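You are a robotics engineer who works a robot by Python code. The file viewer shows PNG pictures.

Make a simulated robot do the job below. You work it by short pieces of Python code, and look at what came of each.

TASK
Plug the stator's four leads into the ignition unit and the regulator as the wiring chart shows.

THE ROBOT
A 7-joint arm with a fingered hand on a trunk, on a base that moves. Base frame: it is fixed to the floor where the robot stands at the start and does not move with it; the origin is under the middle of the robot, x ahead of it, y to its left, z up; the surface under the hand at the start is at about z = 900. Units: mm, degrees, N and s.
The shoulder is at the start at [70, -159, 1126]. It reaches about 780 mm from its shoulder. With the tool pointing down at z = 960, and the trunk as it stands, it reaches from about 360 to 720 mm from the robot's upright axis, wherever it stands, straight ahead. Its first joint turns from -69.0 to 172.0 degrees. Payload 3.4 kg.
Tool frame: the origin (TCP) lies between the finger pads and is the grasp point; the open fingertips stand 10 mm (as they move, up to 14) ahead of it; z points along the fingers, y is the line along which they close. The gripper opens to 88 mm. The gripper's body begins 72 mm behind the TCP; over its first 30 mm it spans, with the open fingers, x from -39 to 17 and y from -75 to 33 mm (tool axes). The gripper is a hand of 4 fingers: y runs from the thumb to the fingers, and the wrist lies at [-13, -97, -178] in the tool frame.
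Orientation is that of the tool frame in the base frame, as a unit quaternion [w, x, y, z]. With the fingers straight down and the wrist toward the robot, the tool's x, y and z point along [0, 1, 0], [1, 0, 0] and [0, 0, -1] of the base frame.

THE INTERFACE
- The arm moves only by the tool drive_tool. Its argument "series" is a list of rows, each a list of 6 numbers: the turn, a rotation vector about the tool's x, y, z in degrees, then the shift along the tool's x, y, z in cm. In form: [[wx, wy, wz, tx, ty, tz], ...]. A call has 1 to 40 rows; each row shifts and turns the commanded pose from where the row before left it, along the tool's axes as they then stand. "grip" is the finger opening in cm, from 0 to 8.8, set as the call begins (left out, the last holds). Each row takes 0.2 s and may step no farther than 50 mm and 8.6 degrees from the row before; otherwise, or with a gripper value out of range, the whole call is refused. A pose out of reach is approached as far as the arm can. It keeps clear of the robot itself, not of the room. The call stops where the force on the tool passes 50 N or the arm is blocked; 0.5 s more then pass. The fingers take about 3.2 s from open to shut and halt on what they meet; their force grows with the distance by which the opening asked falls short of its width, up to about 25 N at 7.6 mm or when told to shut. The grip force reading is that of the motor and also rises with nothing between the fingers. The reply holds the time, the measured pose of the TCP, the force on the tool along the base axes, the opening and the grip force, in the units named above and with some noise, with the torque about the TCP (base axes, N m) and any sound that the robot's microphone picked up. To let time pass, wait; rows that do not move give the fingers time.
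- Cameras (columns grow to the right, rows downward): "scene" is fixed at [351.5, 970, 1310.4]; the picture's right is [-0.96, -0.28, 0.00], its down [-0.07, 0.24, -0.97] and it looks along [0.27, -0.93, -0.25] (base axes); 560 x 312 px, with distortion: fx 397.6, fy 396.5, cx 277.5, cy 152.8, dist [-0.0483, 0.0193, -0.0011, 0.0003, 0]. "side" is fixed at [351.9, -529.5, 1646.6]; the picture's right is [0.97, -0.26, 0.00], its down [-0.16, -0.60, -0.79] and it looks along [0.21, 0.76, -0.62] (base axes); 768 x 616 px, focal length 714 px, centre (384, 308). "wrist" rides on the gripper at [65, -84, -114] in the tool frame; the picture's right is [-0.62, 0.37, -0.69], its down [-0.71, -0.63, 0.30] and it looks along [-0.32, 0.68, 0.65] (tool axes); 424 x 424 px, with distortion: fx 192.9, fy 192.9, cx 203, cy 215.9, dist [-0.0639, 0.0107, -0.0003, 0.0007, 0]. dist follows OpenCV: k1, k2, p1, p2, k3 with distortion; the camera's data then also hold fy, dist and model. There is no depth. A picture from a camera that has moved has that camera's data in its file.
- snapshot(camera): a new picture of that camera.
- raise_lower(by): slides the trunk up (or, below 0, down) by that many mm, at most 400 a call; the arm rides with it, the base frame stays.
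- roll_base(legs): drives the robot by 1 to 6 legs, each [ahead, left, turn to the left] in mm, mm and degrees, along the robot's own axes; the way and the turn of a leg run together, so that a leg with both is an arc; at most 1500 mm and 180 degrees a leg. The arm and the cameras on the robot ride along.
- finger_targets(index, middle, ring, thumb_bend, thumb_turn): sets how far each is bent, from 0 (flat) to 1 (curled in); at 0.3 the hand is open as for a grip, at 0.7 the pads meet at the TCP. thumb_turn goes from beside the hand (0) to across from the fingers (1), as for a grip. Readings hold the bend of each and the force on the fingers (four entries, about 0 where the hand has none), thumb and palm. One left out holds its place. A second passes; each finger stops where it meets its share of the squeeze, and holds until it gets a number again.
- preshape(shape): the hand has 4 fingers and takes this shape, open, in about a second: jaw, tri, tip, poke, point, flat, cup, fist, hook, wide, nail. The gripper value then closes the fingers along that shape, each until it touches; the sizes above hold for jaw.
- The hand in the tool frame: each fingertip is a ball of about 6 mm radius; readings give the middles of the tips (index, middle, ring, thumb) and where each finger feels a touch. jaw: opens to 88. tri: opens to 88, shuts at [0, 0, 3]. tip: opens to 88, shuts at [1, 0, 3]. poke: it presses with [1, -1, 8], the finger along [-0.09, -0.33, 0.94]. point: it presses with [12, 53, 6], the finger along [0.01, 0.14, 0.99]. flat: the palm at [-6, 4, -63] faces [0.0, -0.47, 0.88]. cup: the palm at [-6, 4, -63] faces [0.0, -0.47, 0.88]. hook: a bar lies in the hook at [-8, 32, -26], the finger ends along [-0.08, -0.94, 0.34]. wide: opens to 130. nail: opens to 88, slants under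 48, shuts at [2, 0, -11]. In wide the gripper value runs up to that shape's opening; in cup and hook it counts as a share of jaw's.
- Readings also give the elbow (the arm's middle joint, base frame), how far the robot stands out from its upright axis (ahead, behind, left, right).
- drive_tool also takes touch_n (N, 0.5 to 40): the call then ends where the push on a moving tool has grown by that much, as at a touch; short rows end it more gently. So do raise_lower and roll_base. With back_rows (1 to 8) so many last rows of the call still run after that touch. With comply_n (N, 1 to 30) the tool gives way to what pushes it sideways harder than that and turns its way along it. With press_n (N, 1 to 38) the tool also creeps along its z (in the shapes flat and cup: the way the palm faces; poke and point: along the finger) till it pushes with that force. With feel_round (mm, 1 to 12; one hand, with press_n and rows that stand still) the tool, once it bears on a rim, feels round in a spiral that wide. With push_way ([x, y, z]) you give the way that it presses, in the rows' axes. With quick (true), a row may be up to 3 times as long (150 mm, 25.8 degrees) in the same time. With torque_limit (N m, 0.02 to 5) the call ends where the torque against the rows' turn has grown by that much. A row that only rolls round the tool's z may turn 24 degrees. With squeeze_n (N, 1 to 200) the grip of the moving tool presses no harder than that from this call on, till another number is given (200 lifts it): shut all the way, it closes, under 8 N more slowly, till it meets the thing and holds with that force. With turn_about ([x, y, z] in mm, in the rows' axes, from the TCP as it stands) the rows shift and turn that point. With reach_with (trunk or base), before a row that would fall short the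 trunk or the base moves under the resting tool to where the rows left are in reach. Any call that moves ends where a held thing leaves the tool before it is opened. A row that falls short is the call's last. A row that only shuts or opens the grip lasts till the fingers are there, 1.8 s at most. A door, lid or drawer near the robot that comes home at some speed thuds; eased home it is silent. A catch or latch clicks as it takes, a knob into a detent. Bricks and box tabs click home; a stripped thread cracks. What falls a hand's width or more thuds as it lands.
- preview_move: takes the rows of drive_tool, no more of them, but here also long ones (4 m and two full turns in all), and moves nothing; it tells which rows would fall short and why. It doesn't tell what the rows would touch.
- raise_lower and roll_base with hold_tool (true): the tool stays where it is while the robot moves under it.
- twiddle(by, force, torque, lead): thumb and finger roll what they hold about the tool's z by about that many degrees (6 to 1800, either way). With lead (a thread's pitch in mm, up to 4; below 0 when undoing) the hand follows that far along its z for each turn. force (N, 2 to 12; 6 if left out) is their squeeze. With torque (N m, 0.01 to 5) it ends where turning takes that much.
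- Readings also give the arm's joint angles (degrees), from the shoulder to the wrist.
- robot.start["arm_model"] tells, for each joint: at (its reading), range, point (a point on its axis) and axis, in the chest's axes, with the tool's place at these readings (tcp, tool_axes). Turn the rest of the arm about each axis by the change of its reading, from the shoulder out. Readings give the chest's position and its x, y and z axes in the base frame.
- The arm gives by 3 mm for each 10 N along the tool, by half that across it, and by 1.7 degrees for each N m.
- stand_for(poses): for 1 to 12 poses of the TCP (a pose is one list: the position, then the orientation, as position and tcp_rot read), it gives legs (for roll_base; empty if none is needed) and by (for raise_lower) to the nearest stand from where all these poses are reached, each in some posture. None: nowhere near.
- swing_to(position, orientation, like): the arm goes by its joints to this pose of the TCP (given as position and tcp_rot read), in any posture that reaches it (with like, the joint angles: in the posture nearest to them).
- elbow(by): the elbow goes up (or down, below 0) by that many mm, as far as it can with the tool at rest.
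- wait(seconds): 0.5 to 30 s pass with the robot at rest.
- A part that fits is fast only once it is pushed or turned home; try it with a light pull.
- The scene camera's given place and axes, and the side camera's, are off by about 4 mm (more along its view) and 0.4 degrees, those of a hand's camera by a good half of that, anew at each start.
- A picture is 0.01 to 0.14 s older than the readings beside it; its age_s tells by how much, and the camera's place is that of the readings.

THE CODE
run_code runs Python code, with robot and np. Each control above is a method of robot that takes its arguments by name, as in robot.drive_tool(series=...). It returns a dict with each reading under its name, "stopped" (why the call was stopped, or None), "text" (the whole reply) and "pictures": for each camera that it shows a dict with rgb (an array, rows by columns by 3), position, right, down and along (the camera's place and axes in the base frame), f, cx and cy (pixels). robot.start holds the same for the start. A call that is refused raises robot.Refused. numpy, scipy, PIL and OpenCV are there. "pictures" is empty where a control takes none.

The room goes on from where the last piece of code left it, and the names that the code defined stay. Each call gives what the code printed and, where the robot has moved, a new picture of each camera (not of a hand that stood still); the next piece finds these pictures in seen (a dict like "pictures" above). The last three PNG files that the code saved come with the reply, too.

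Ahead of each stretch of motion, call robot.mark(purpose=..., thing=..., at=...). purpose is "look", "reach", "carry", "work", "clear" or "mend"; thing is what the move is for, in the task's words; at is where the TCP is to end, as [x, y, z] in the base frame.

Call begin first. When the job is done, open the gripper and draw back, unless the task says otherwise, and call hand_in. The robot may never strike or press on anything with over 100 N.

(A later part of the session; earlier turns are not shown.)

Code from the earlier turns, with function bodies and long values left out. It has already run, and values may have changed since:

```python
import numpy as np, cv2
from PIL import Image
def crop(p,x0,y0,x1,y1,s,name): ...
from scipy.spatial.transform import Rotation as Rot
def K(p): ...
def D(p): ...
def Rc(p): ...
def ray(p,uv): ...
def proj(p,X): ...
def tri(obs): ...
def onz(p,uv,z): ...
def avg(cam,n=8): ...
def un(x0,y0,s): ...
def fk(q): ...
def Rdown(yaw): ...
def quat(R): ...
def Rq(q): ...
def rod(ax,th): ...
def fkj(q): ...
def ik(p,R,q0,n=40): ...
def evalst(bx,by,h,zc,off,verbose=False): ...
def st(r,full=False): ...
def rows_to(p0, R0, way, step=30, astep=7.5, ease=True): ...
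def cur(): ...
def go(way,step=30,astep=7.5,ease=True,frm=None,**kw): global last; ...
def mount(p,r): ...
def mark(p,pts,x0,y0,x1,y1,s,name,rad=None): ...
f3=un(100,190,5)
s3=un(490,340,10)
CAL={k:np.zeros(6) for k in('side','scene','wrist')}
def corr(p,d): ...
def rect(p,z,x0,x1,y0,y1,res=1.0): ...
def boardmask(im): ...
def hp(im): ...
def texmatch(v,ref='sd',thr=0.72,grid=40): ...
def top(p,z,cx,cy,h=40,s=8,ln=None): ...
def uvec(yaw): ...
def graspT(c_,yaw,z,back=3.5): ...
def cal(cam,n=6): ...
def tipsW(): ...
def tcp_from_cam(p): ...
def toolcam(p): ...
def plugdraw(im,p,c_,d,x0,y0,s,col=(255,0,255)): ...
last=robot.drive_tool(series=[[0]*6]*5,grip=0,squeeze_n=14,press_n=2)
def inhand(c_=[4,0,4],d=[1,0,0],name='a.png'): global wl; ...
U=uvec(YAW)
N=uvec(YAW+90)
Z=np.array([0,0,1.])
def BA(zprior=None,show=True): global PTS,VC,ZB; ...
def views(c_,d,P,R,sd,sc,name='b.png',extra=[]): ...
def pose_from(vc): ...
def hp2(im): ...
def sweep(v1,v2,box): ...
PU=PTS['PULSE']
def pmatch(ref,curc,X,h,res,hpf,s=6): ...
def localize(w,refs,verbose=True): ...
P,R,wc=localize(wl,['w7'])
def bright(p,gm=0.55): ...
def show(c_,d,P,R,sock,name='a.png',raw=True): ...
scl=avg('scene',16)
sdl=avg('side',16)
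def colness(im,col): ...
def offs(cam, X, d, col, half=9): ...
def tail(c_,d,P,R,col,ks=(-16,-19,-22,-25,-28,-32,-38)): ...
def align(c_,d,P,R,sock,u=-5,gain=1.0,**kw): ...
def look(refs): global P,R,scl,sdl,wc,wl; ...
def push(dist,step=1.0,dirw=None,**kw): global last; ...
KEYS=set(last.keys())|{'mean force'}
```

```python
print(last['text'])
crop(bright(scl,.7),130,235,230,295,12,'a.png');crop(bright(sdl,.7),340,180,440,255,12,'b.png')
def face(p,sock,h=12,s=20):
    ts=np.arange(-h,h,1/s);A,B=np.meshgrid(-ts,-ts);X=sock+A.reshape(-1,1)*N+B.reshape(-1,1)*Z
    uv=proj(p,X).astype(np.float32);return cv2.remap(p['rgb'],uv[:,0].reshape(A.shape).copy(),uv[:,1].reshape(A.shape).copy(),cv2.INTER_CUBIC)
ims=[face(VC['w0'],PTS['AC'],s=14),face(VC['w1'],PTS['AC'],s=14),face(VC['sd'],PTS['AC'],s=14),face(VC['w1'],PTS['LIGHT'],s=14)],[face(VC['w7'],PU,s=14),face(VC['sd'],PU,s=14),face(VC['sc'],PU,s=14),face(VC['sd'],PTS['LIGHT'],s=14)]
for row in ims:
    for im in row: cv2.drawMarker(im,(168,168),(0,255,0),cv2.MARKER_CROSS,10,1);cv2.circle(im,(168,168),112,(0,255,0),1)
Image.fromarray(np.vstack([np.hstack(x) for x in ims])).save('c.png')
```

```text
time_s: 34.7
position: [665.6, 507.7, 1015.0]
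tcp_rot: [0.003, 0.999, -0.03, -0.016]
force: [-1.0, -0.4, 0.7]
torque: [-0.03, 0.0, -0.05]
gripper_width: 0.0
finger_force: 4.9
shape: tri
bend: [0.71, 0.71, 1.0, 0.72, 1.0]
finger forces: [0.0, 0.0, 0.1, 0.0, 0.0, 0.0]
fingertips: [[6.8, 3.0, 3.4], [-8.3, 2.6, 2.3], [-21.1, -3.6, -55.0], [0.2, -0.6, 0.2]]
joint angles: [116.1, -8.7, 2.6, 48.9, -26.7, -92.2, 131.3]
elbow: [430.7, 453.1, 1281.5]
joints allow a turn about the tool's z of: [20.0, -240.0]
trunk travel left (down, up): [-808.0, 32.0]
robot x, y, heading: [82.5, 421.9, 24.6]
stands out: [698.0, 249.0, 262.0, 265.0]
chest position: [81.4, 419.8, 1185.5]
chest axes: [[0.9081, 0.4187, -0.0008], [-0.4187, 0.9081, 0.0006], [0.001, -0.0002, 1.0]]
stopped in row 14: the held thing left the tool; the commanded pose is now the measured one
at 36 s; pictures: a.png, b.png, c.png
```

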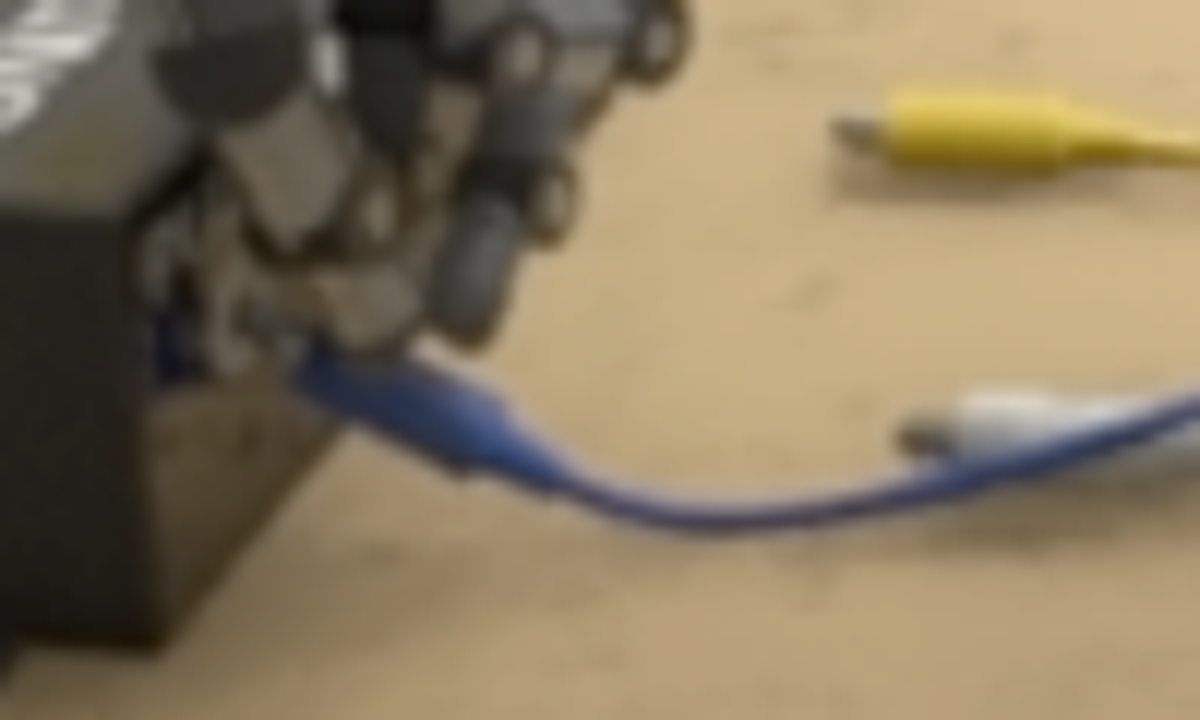

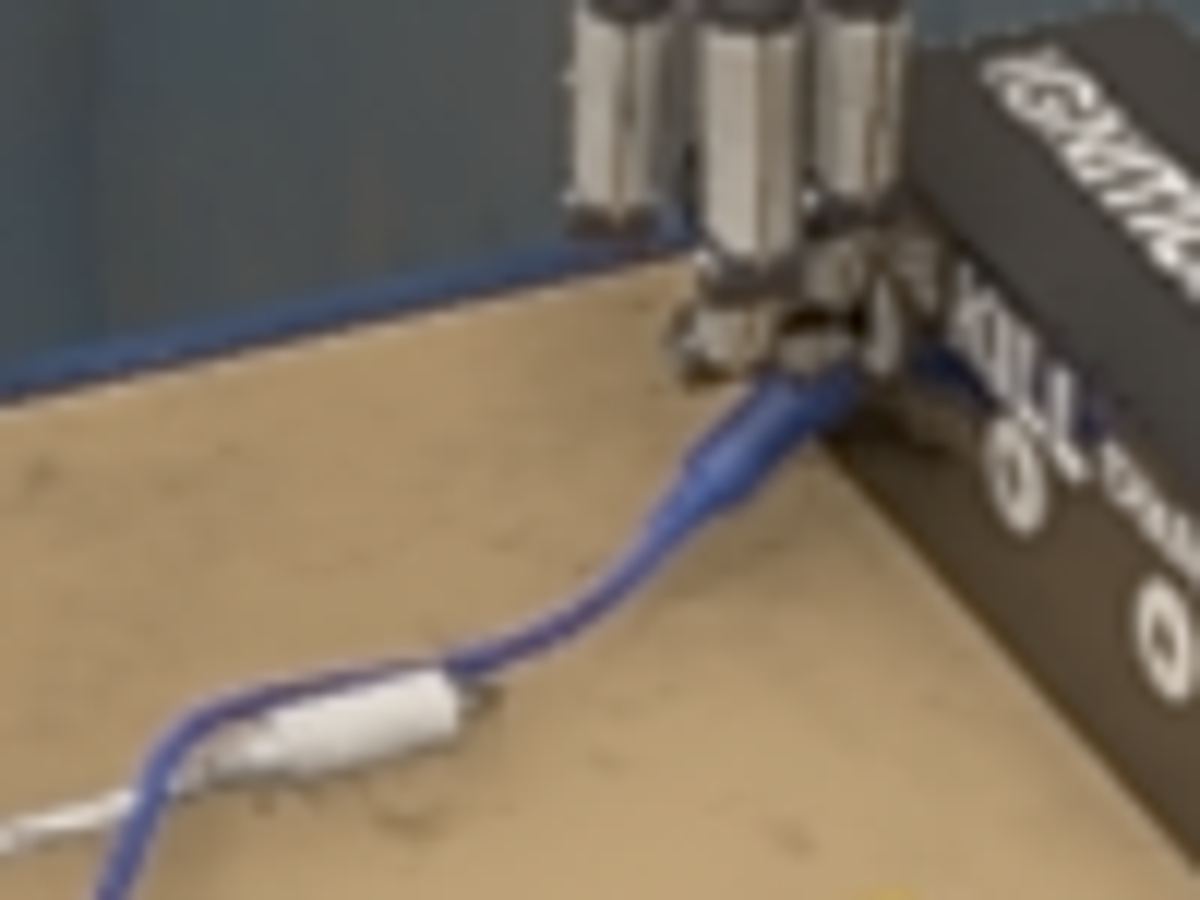

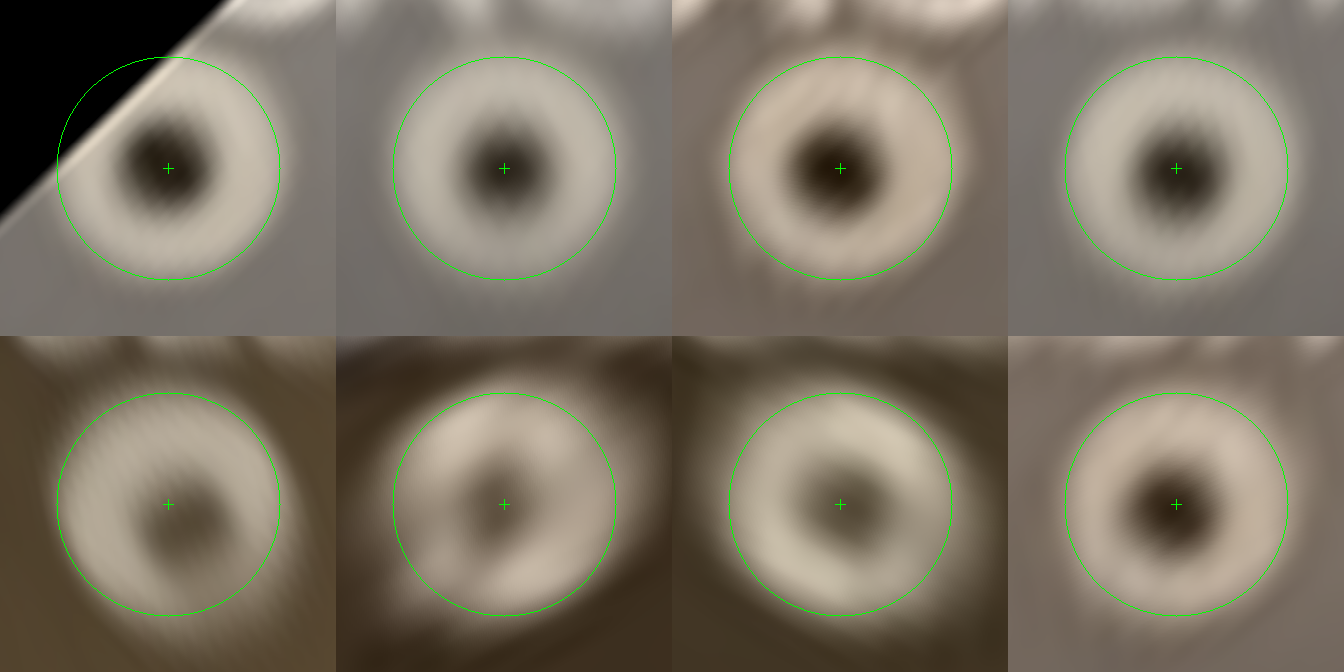

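```python
SD=lambda:corr(sdl,CAL['side']);SC=lambda:corr(scl,CAL['scene'])
fa=un(130,235,12);fb=un(340,180,12)
B3=np.array([U,N,Z])
rear,e=tri([(SC(),fa(492,435)),(SD(),fb(715,485))]);print(B3@(rear-PU),e)
rel,e=tri([(SC(),fa(565,480)),(SD(),fb(660,545))]);print(B3@(rel-PU),e)
d=PU-rear;d/=np.linalg.norm(d)
def axisfit(c_,d,col,ks):
    XS=[]
    for k in ks:
        X=c_+k*d;e1,o1,w1=offs(SD(),X,d,col,10);e2,o2,w2=offs(SC(),X,d,col,10)
        dX=np.linalg.solve(np.array([e1,e2,d]),[o1,o2,0]);XS.append(X+dX);print(k,'side %.1f (w %.1f) scene %.1f (w %.1f)'%(o1,w1,o2,w2),B3@(X+dX-PU))
    return np.array(XS)
XS=axisfit(rear,d,'blue',range(-14,20,3))
def showW(cw,dw,sock,name='a.png'):
    rows=[];s=14
    for q in (SC(),SD()):
        q=bright(q,.7);u,v=proj(q,cw).astype(int);x0,y0=u-27,v-20
        im=mark(q,[sock]+tipsW(),x0,y0,x0+55,y0+40,s,None,[0,6,6,0,6]);im0=mark(q,[],x0,y0,x0+55,y0+40,s,None);rows.append(np.hstack([im0,plugdraw(im.copy(),q,cw,dw,x0,y0,s)]))
    Image.fromarray(np.vstack(rows)).save(name)
showW(rear+13*d,d,PU);print(B3@d)
```

```text
[-28.39  -6.85 -17.89] [0.5, 0.5]
[-37.4   -8.4  -24.65] [0.1, 0.1]
-14 side 0.5 (w 6.0) scene -0.6 (w 4.8) [-40.11  -8.83 -25.35]
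-11 side 0.8 (w 6.2) scene -0.2 (w 5.0) [-37.87  -8.22 -23.39]
-8 side 1.2 (w 6.4) scene -0.0 (w 5.4) [-35.58  -7.51 -21.54]
-5 side 1.3 (w 6.6) scene 0.1 (w 6.0) [-33.17  -6.97 -19.85]
-2 side 1.4 (w 7.0) scene 0.5 (w 6.8) [-30.8   -6.58 -18.  ]
1 side 1.2 (w 8.0) scene 0.9 (w 7.6) [-28.31  -6.41 -16.28]
4 side 1.0 (w 8.2) scene 1.3 (w 8.0) [-25.86  -6.26 -14.48]
7 side 0.9 (w 8.0) scene 1.1 (w 10.4) [-23.28  -5.59 -13.09]
10 side 1.0 (w 7.8) scene 1.1 (w 11.2) [-20.8   -4.89 -11.55]
13 side 1.2 (w 8.8) scene -0.3 (w 9.2) [-18.12  -3.09 -10.75]
16 side 0.5 (w 9.2) scene -2.4 (w 6.4) [-14.85  -1.44 -10.83]
19 side -0.6 (w 9.4) scene -1.3 (w 7.2) [-12.07  -2.56  -9.07]
[0.83 0.2  0.52]
at 36 s; pictures: a.png
```

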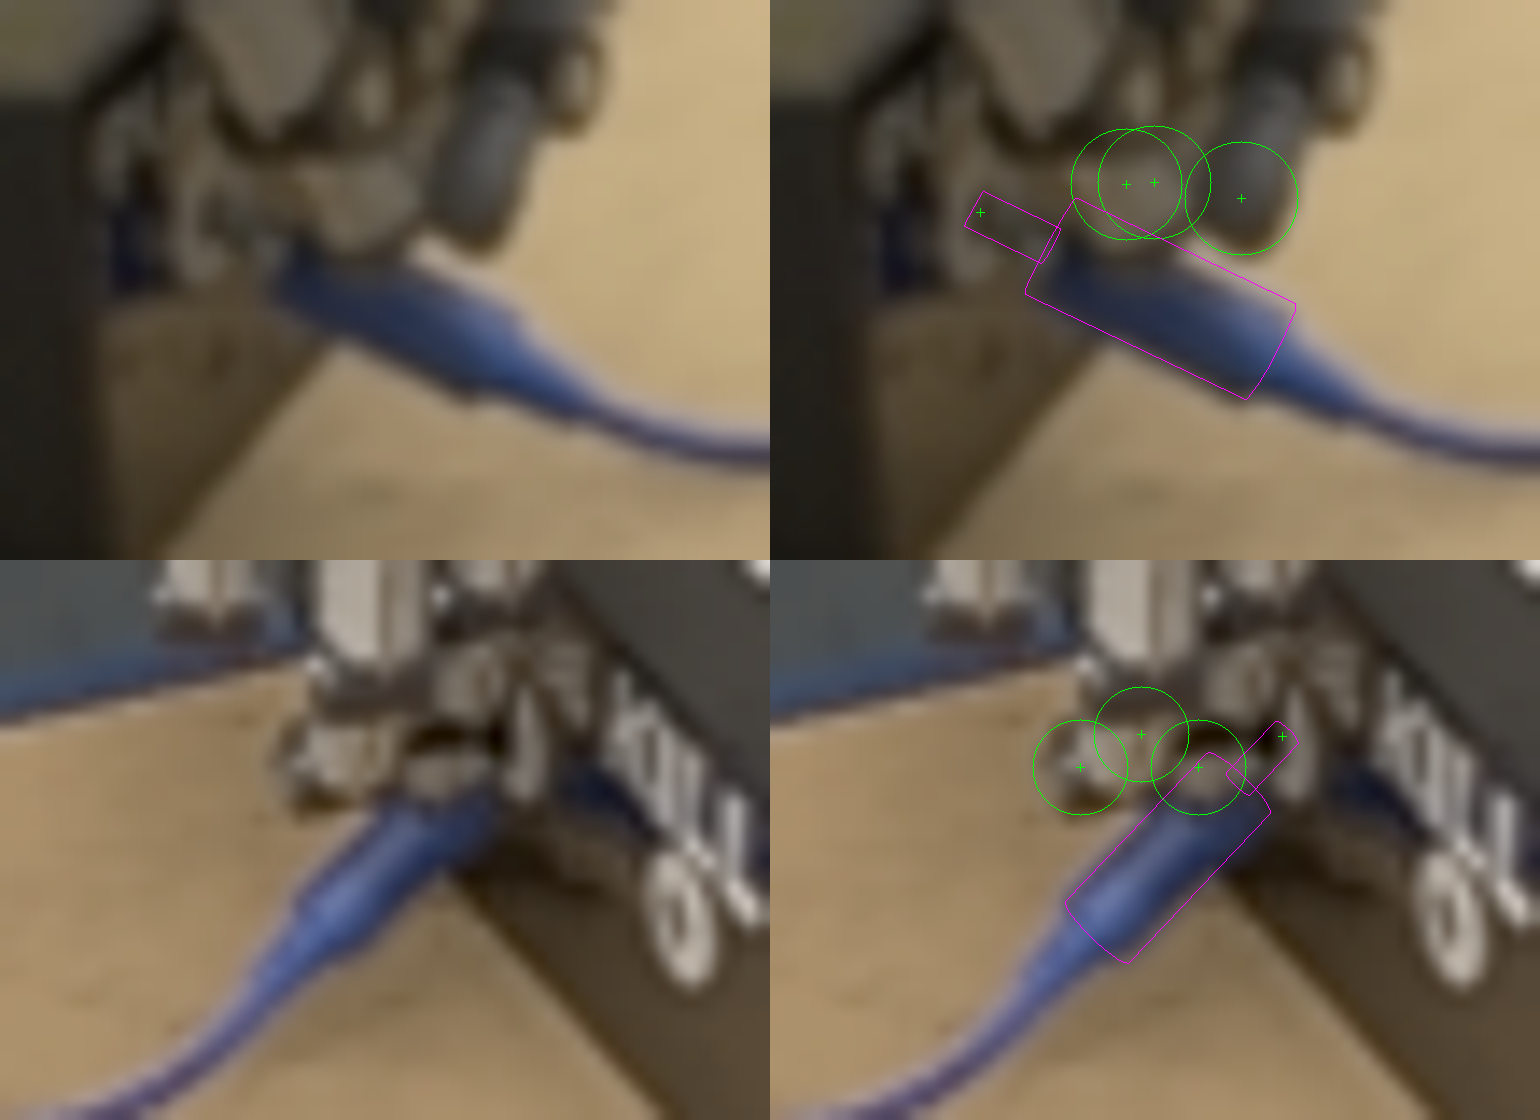

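```python
P3,R3=pose_from(VC['w3'])
for n,a1,a2 in(('PIP',s3(698,485),f3(620,45)),('DIP',s3(632,575),f3(518,108))):
    X,e=tri([(VC['sd'],a1),(VC['w3'],a2)]);print(n,R3.T@(X-P3),e)
dw=B3.T@np.array([0.835,0.175,0.52]);dw/=np.linalg.norm(dw)
cw=PU+B3.T@np.array([-18,-4.4,-10.1])
def frame(dw):
    y=np.cross(-Z,dw);y/=np.linalg.norm(y);return np.array([dw,y,np.cross(dw,y)]).T
Rg=frame(dw);Pg=cw-Rg@np.array([1.5,-1.2,2.3]);print(Pg,P)
from scipy.spatial.transform import Slerp
sl=Slerp([0,1],Rot.from_matrix([R,Rg]))
robot.mark(purpose='mend',thing="blue lead's plug, slipped from the fingers",at=[float(v) for v in Pg])
r=go([(P+4*Z-2*U,sl(0.3).as_matrix()),(Pg-9*Rg[:,2],sl(0.9).as_matrix()),(Pg,Rg)],step=4,astep=5,frm=(P,R),grip=2.4)
look(['w7','sd']);show(R.T@(cw-P),R.T@dw,P,R,PU);print(R.T@(cw-P),R.T@dw)
mark(bright(wc,.7),[PU],130,185,240,295,9,'b.png');
```

```text
PIP [ 15.68  33.38 -28.99] [2.3, 2.3]
DIP [14.75 27.61 -8.8 ] [1.3, 1.3]
[ 666.25  502.72 1000.8 ] [ 664.73  507.13 1013.95]
t 39.1 stop None pos [667.9, 504.0, 1002.0] yaw 20.1 z [0.49, 0.179, -0.853] F [-0.4, -0.1, 1.0] w 24.2 ff [0.1, 0.1, 0.0, 0.1, 0.0, 0.0]
n 12 top 9 rms 0.69 P [ 667.69  502.38 1000.63] yaw 20.21 [ 48.92  17.87 -85.37]
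[[7.4, 18.6, 2.7], [-8.8, 18.4, 2.6], [-20.9, -6.5, -45.7], [0.0, -18.6, 1.6]] None 0.1
tip rel socket (u,n,z) [ 0.39 -0.55  1.35] dir yaw/pitch [10.09 31.36]
[ 0.54 -2.02  1.51] [1. 0. 0.]
at 39 s; pictures: scene, wrist, side, a.png, b.png
```

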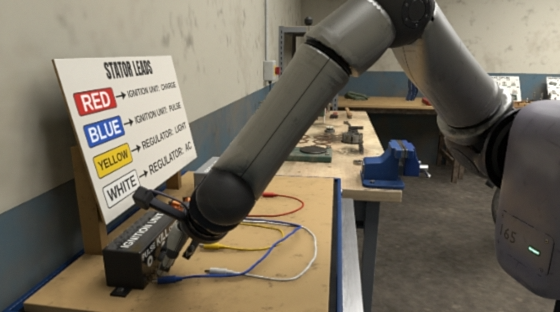

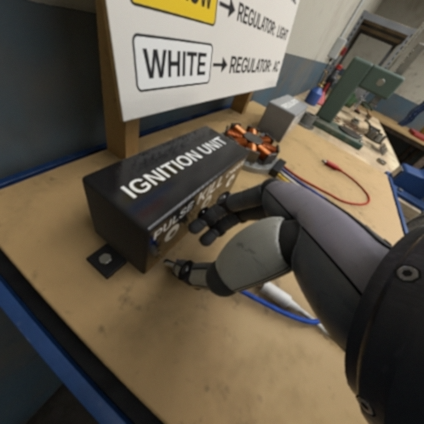

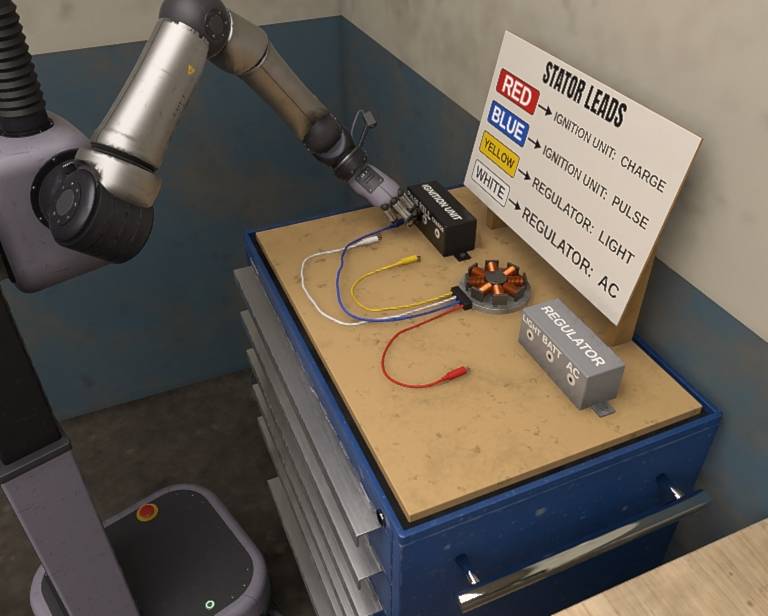

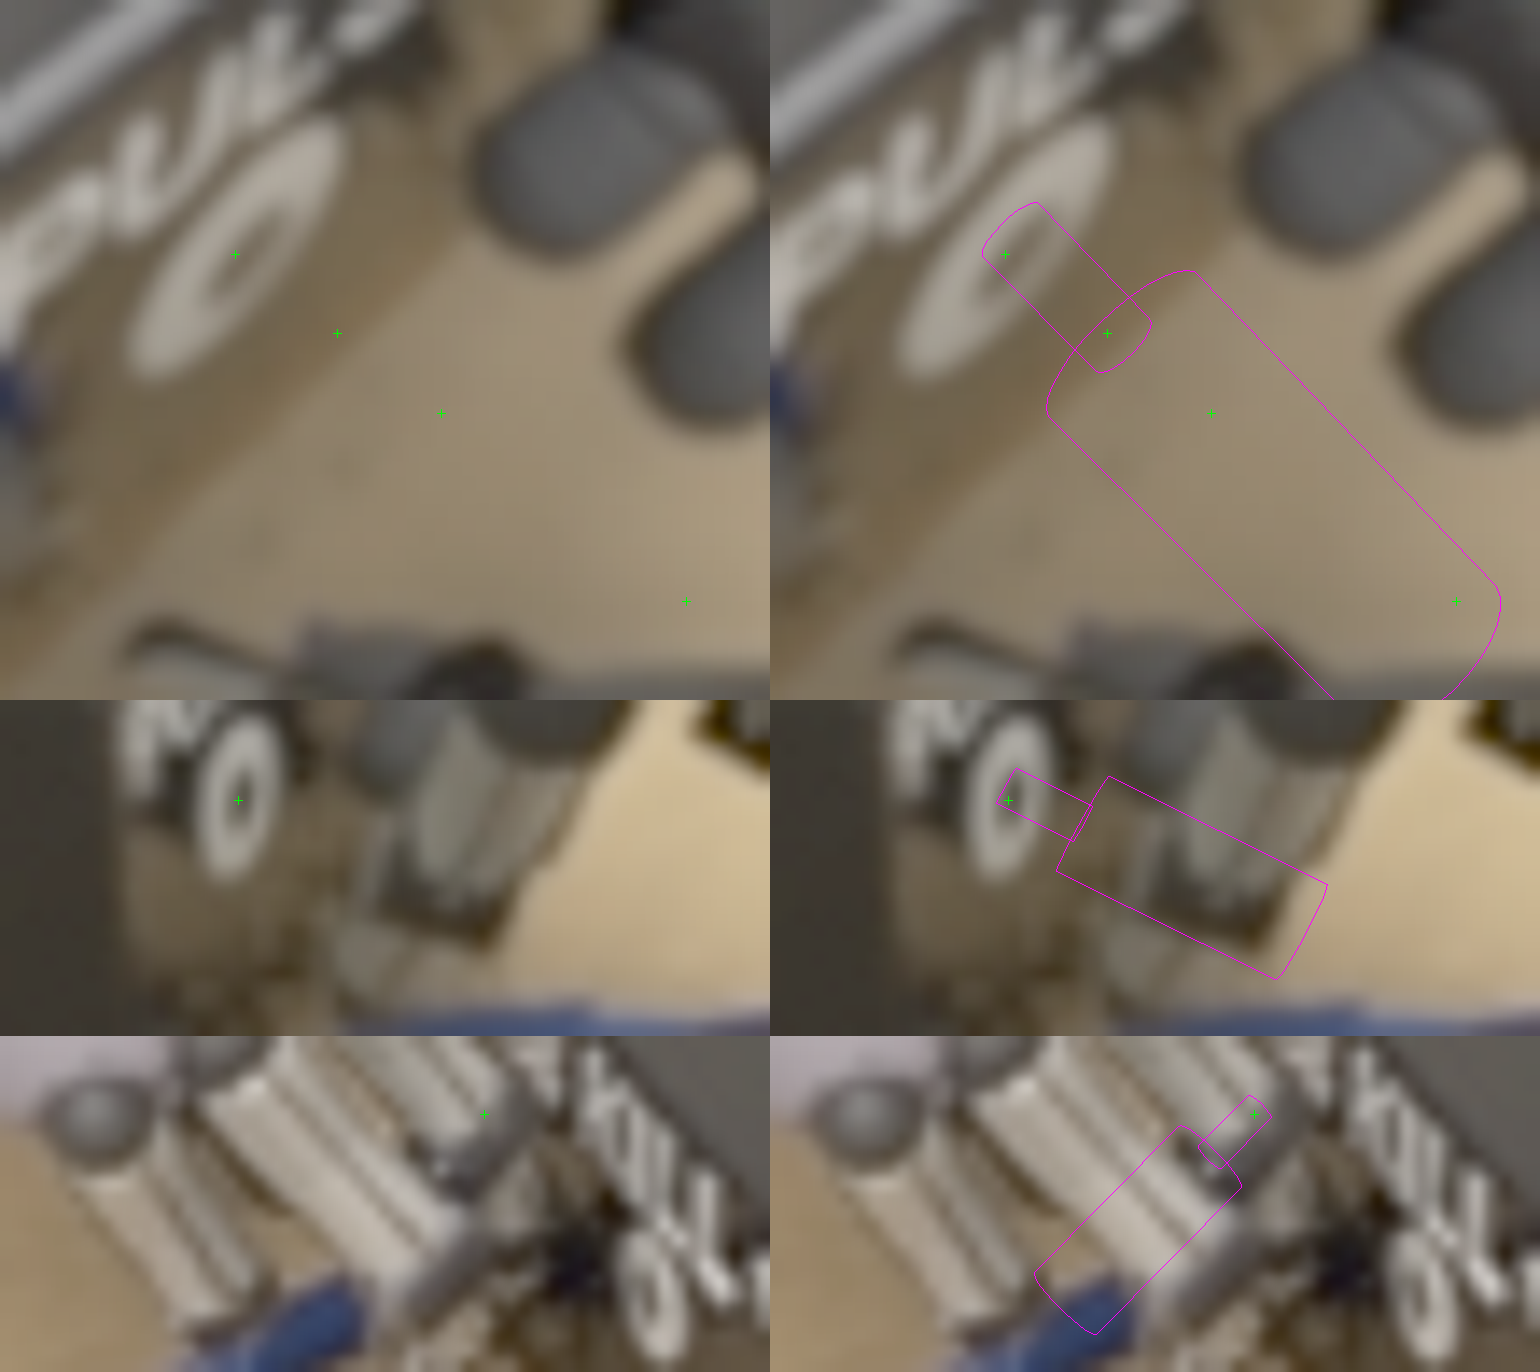

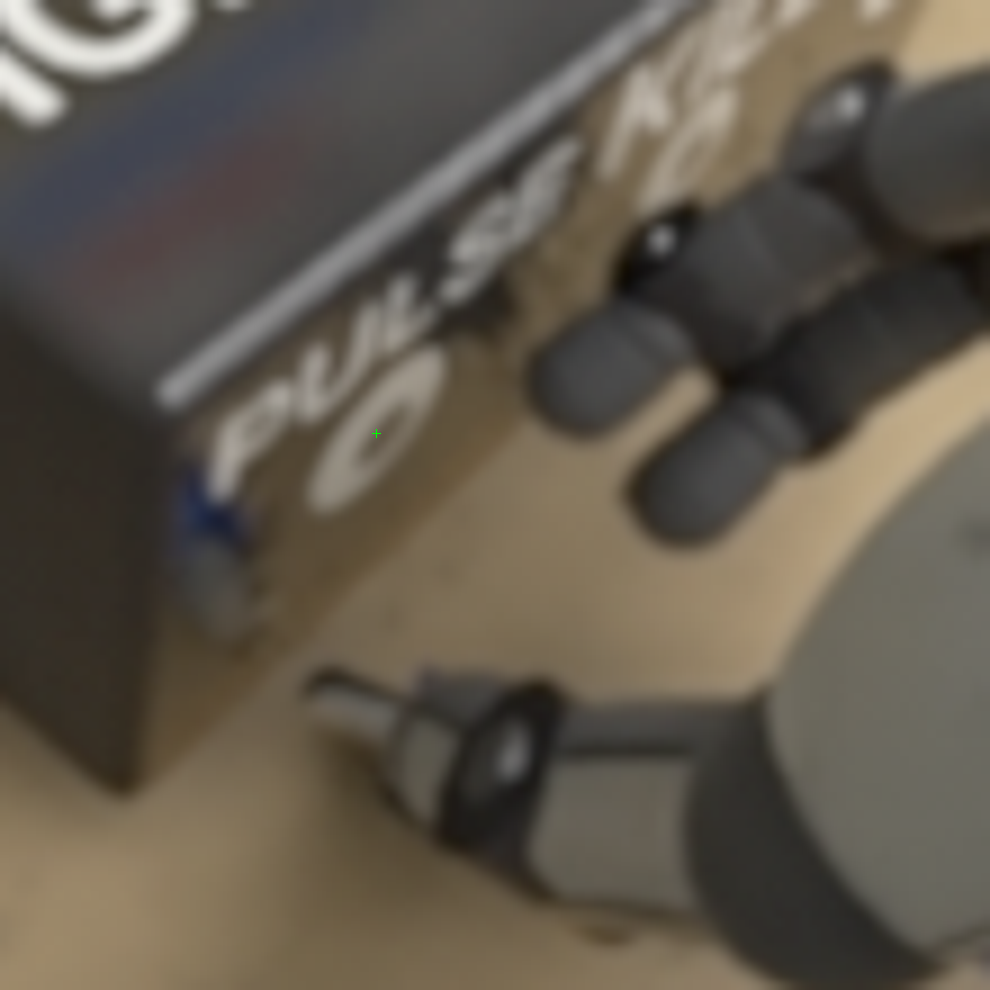

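```python
wc_P=wc
print(B3@(onz(SC(),(164,279),ZB+5.5)-PU))
c0=onz(SC(),(164,279),ZB+5.5)
def tops(cams,c_,yaw,name='a.png'):
    Image.fromarray(np.vstack([top(bright(q,.7),ZB+5.5,c_[0],c_[1],h=50,s=9,ln=(c_,yaw)) for q in cams])).save(name)
print(c0);tops([SC(),SD(),wc],c0,25)
crop(bright(scl,.7),130,235,230,295,12,'b.png');crop(bright(sdl,.7),340,180,440,255,12,'c.png')
```

```text
[-20.87   0.66 -28.47]
[664.59 509.3  981.25]
at 39 s; pictures: a.png, b.png, c.png
```

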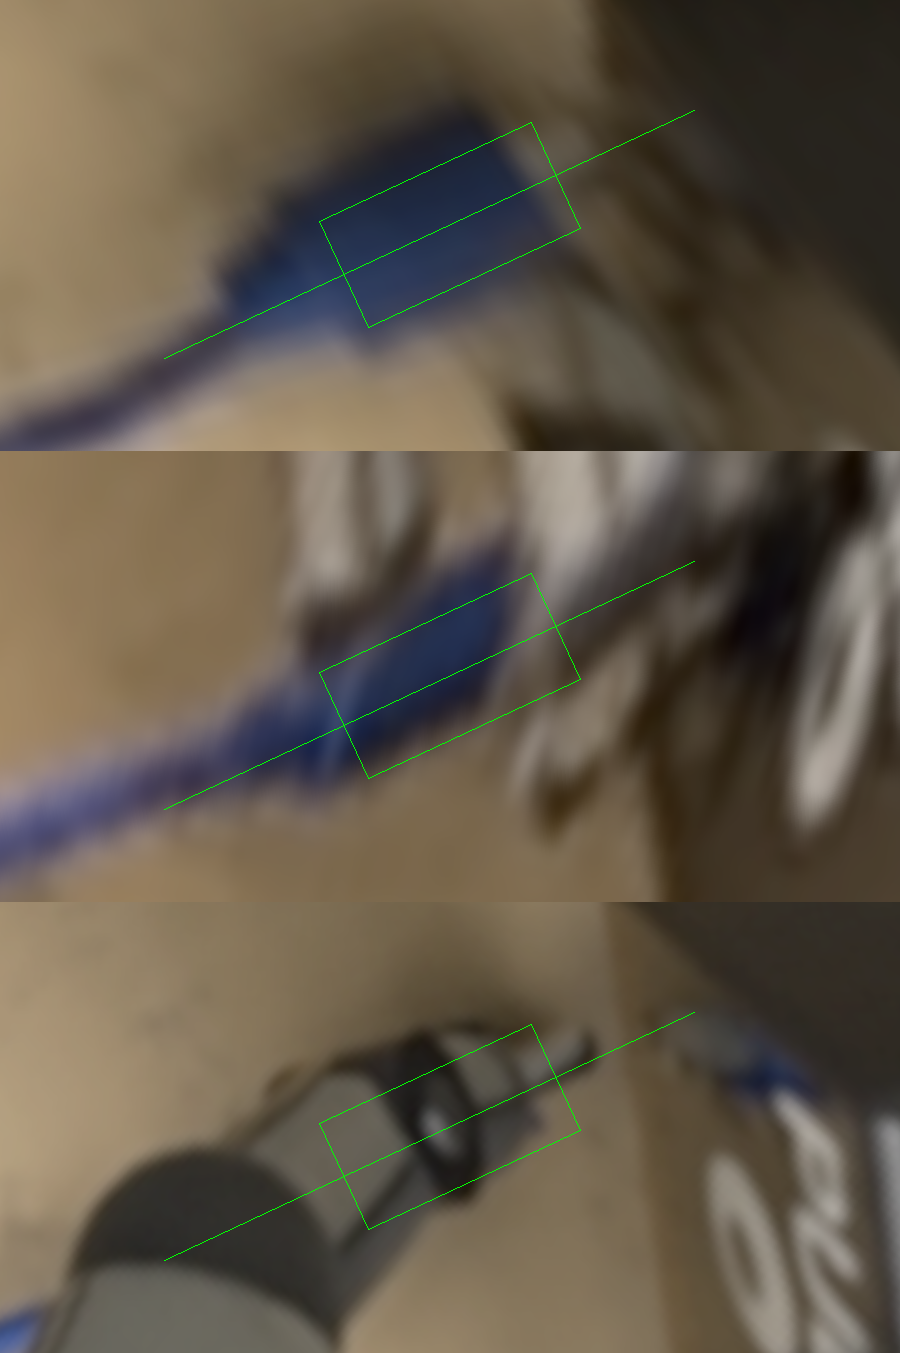

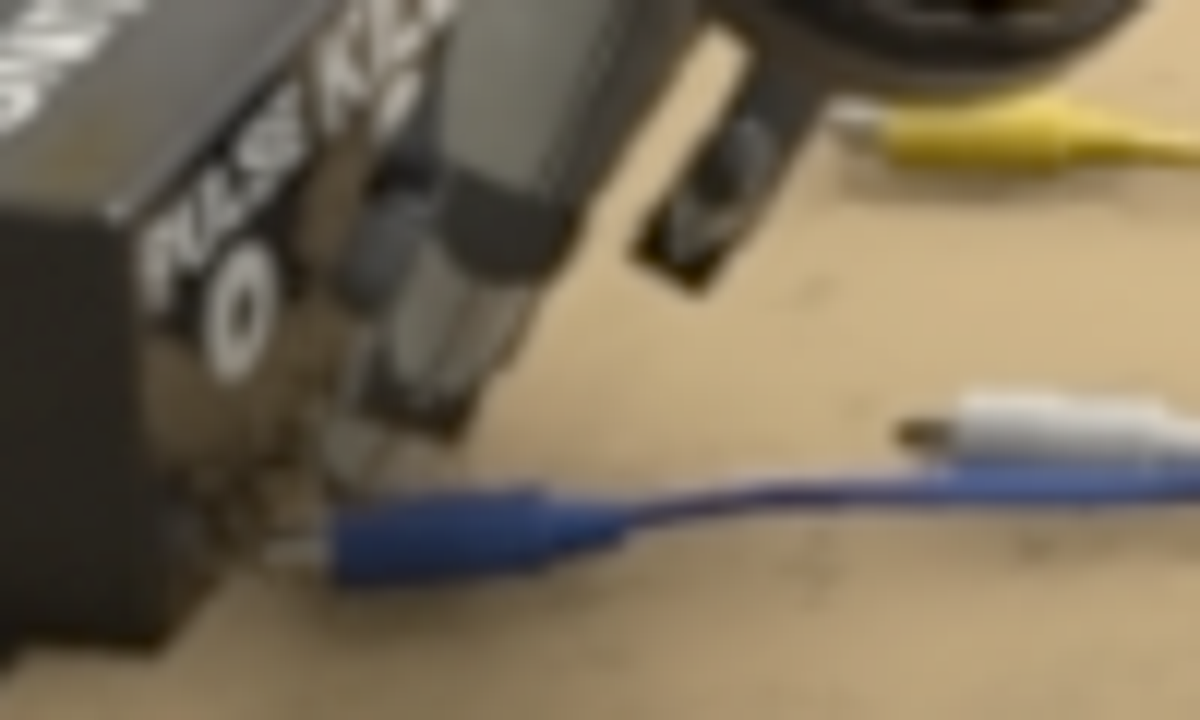

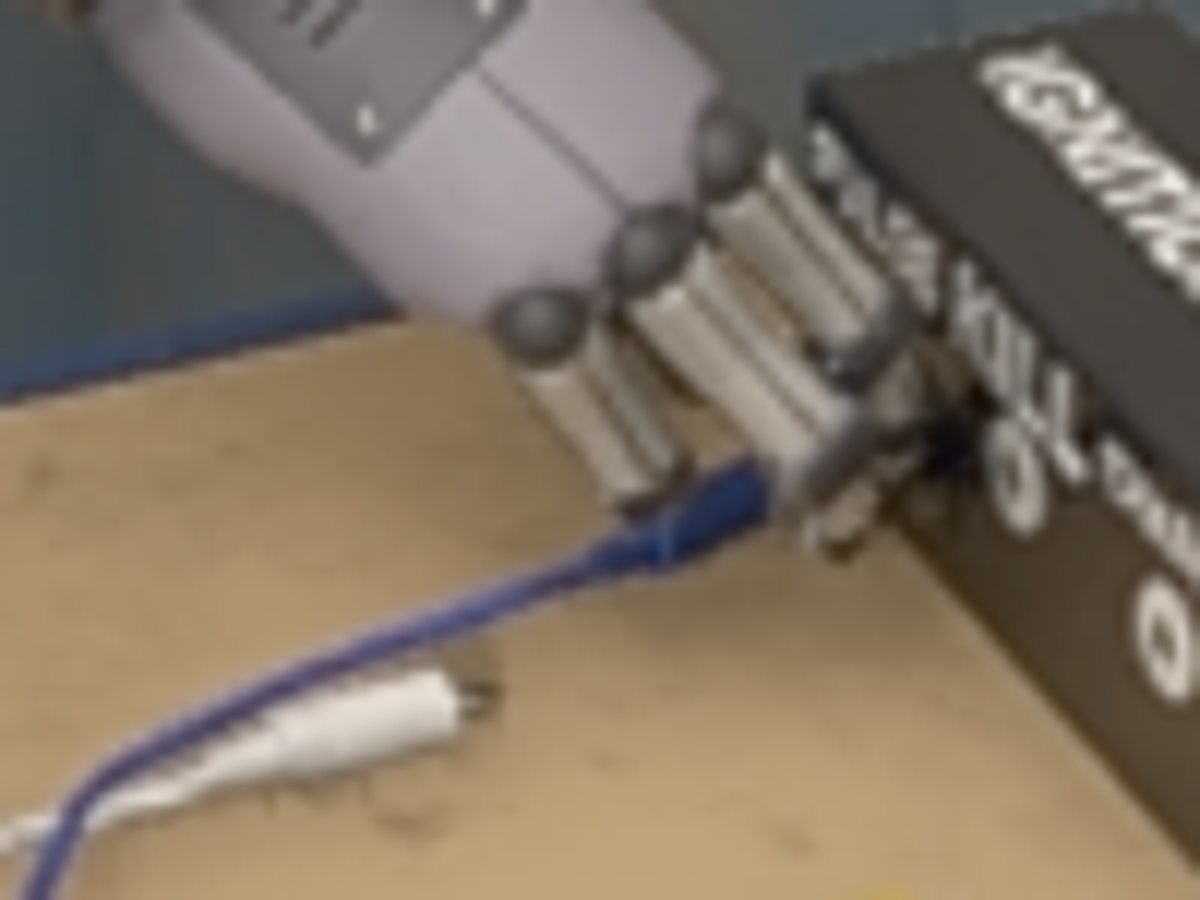

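```python
cb=np.array([661,510,ZB+5.5])
gp,gR=graspT(cb,17,989,back=1.8)
robot.mark(purpose='mend',thing="blue lead's plug, lying on the board",at=[float(gp[0]),float(gp[1]),985])
r=go([(gp+9*Z-1.5*U,gR),(gp,gR)],step=5,astep=6,frm=(P,R),grip=2.3)
look(['w7','sd']);print(gp,R.T@(cb-P))
im=mark(bright(wc,.7),tipsW(),140,190,250,300,8,None)
Image.fromarray(plugdraw(im,wc,cb,uvec(28),140,190,8)).save('a.png')
```

```text
t 41.4 stop None pos [659.5, 509.7, 990.5] yaw 17.1 z [-0.0, 0.002, -1.0] F [0.3, 0.9, -0.4] w 24.3 ff [0.0, 0.1, 0.0, 0.1, 0.0, 0.1]
n 16 top 9 rms 0.58 P [658.86 509.09 989.5 ] yaw 16.92 [  -0.17   -0.04 -100.  ]
[[8.2, 16.6, 3.7], [-8.8, 18.4, 2.6], [-20.9, -6.5, -45.7], [-0.2, -18.5, 2.6]] None 0.1
[659.48 508.8  989.  ] [ 2.32 -0.25  8.25]
at 41 s; pictures: scene, wrist, side, a.png
```

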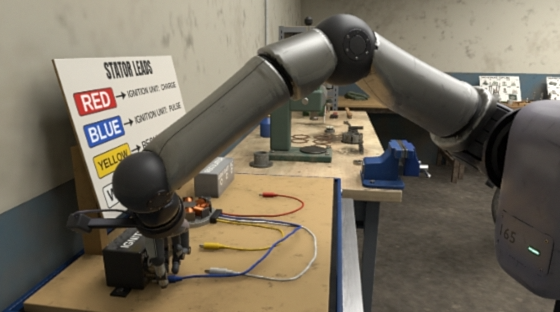

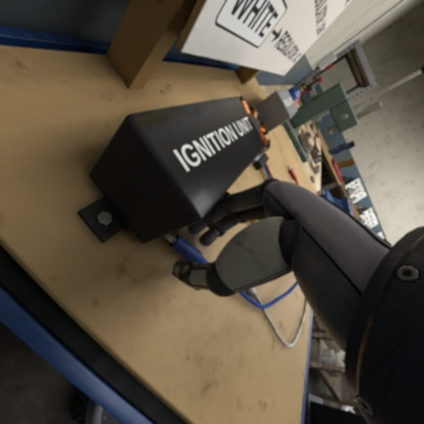

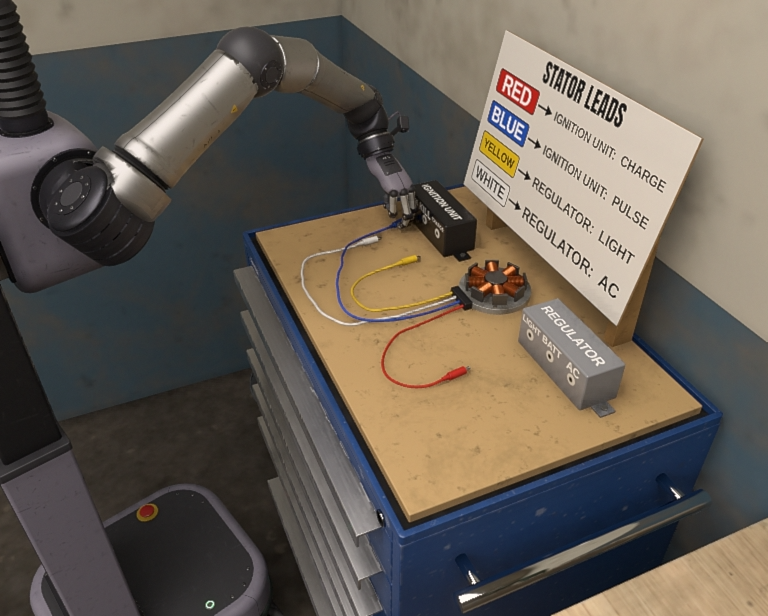

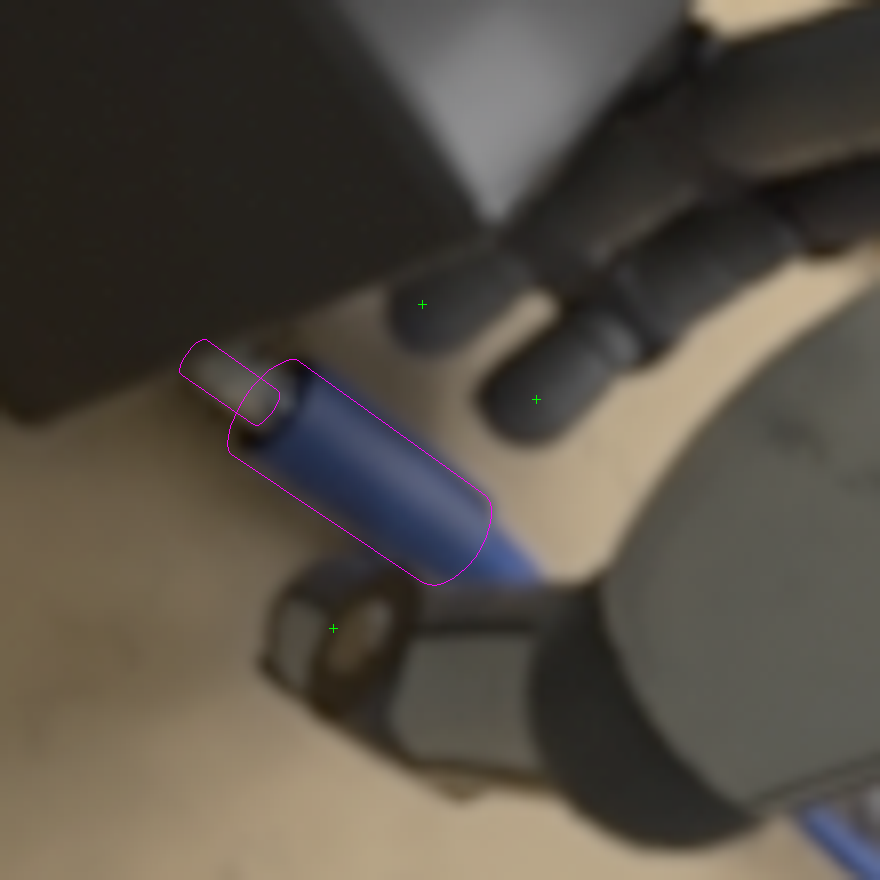

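```python
last=robot.drive_tool(series=[[0,0,0,0,0,0.2]]+[[0]*6]*5,press_n=7,grip=1.8);st(last);print(last['fingertips'],last.get('touch'))
wl=avg('wrist');localize(wl,['w7','sd'])
last=robot.drive_tool(series=[[0]*6]*7,grip=0,squeeze_n=18,press_n=7);st(last)
look(['w7','sd']);show([1.5,-1.5,2.7],[1,0,0],P,R,PU)
```

```text
t 43.2 stop None pos [659.4, 509.3, 986.2] yaw 17.0 z [0.004, 0.003, -1.0] F [-0.2, 0.2, 6.6] w 20.3 ff [2.2, 0.9, 0.0, 0.0, 3.5, 0.0]
[[7.6, 15.2, 3.8], [-6.8, 15.2, 3.0], [-20.9, -6.5, -45.7], [0.1, -15.1, 1.6]] [[6.4, 16.3, 9.6], [-9.9, 13.3, 10.3], None, [3.6, -17.1, 10.0]]
n 15 top 9 rms 0.56 P [658.74 508.47 983.83] yaw 16.98 [   0.27    0.18 -100.  ]
t 45.6 stop None pos [660.8, 510.1, 984.0] yaw 17.1 z [0.006, -0.001, -1.0] F [1.3, -0.2, 7.3] w 13.3 ff [10.5, 7.3, 0.0, 0.1, 13.6, 0.0]
n 17 top 9 rms 0.96 P [659.23 508.13 982.93] yaw 17.06 [   0.5    -0.21 -100.  ]
[[7.0, 11.2, 2.3], [-6.6, 10.3, 2.4], [-20.4, -4.2, -54.9], [0.9, -8.5, 1.1]] [[6.8, 8.2, 4.6], [-6.0, 7.1, 2.3], None, [0.7, -3.7, 1.9]] 17.6
tip rel socket (u,n,z) [ -3.34   5.34 -29.39] dir yaw/pitch [8.77 0.24]
at 46 s; pictures: scene, wrist, side, a.png
```

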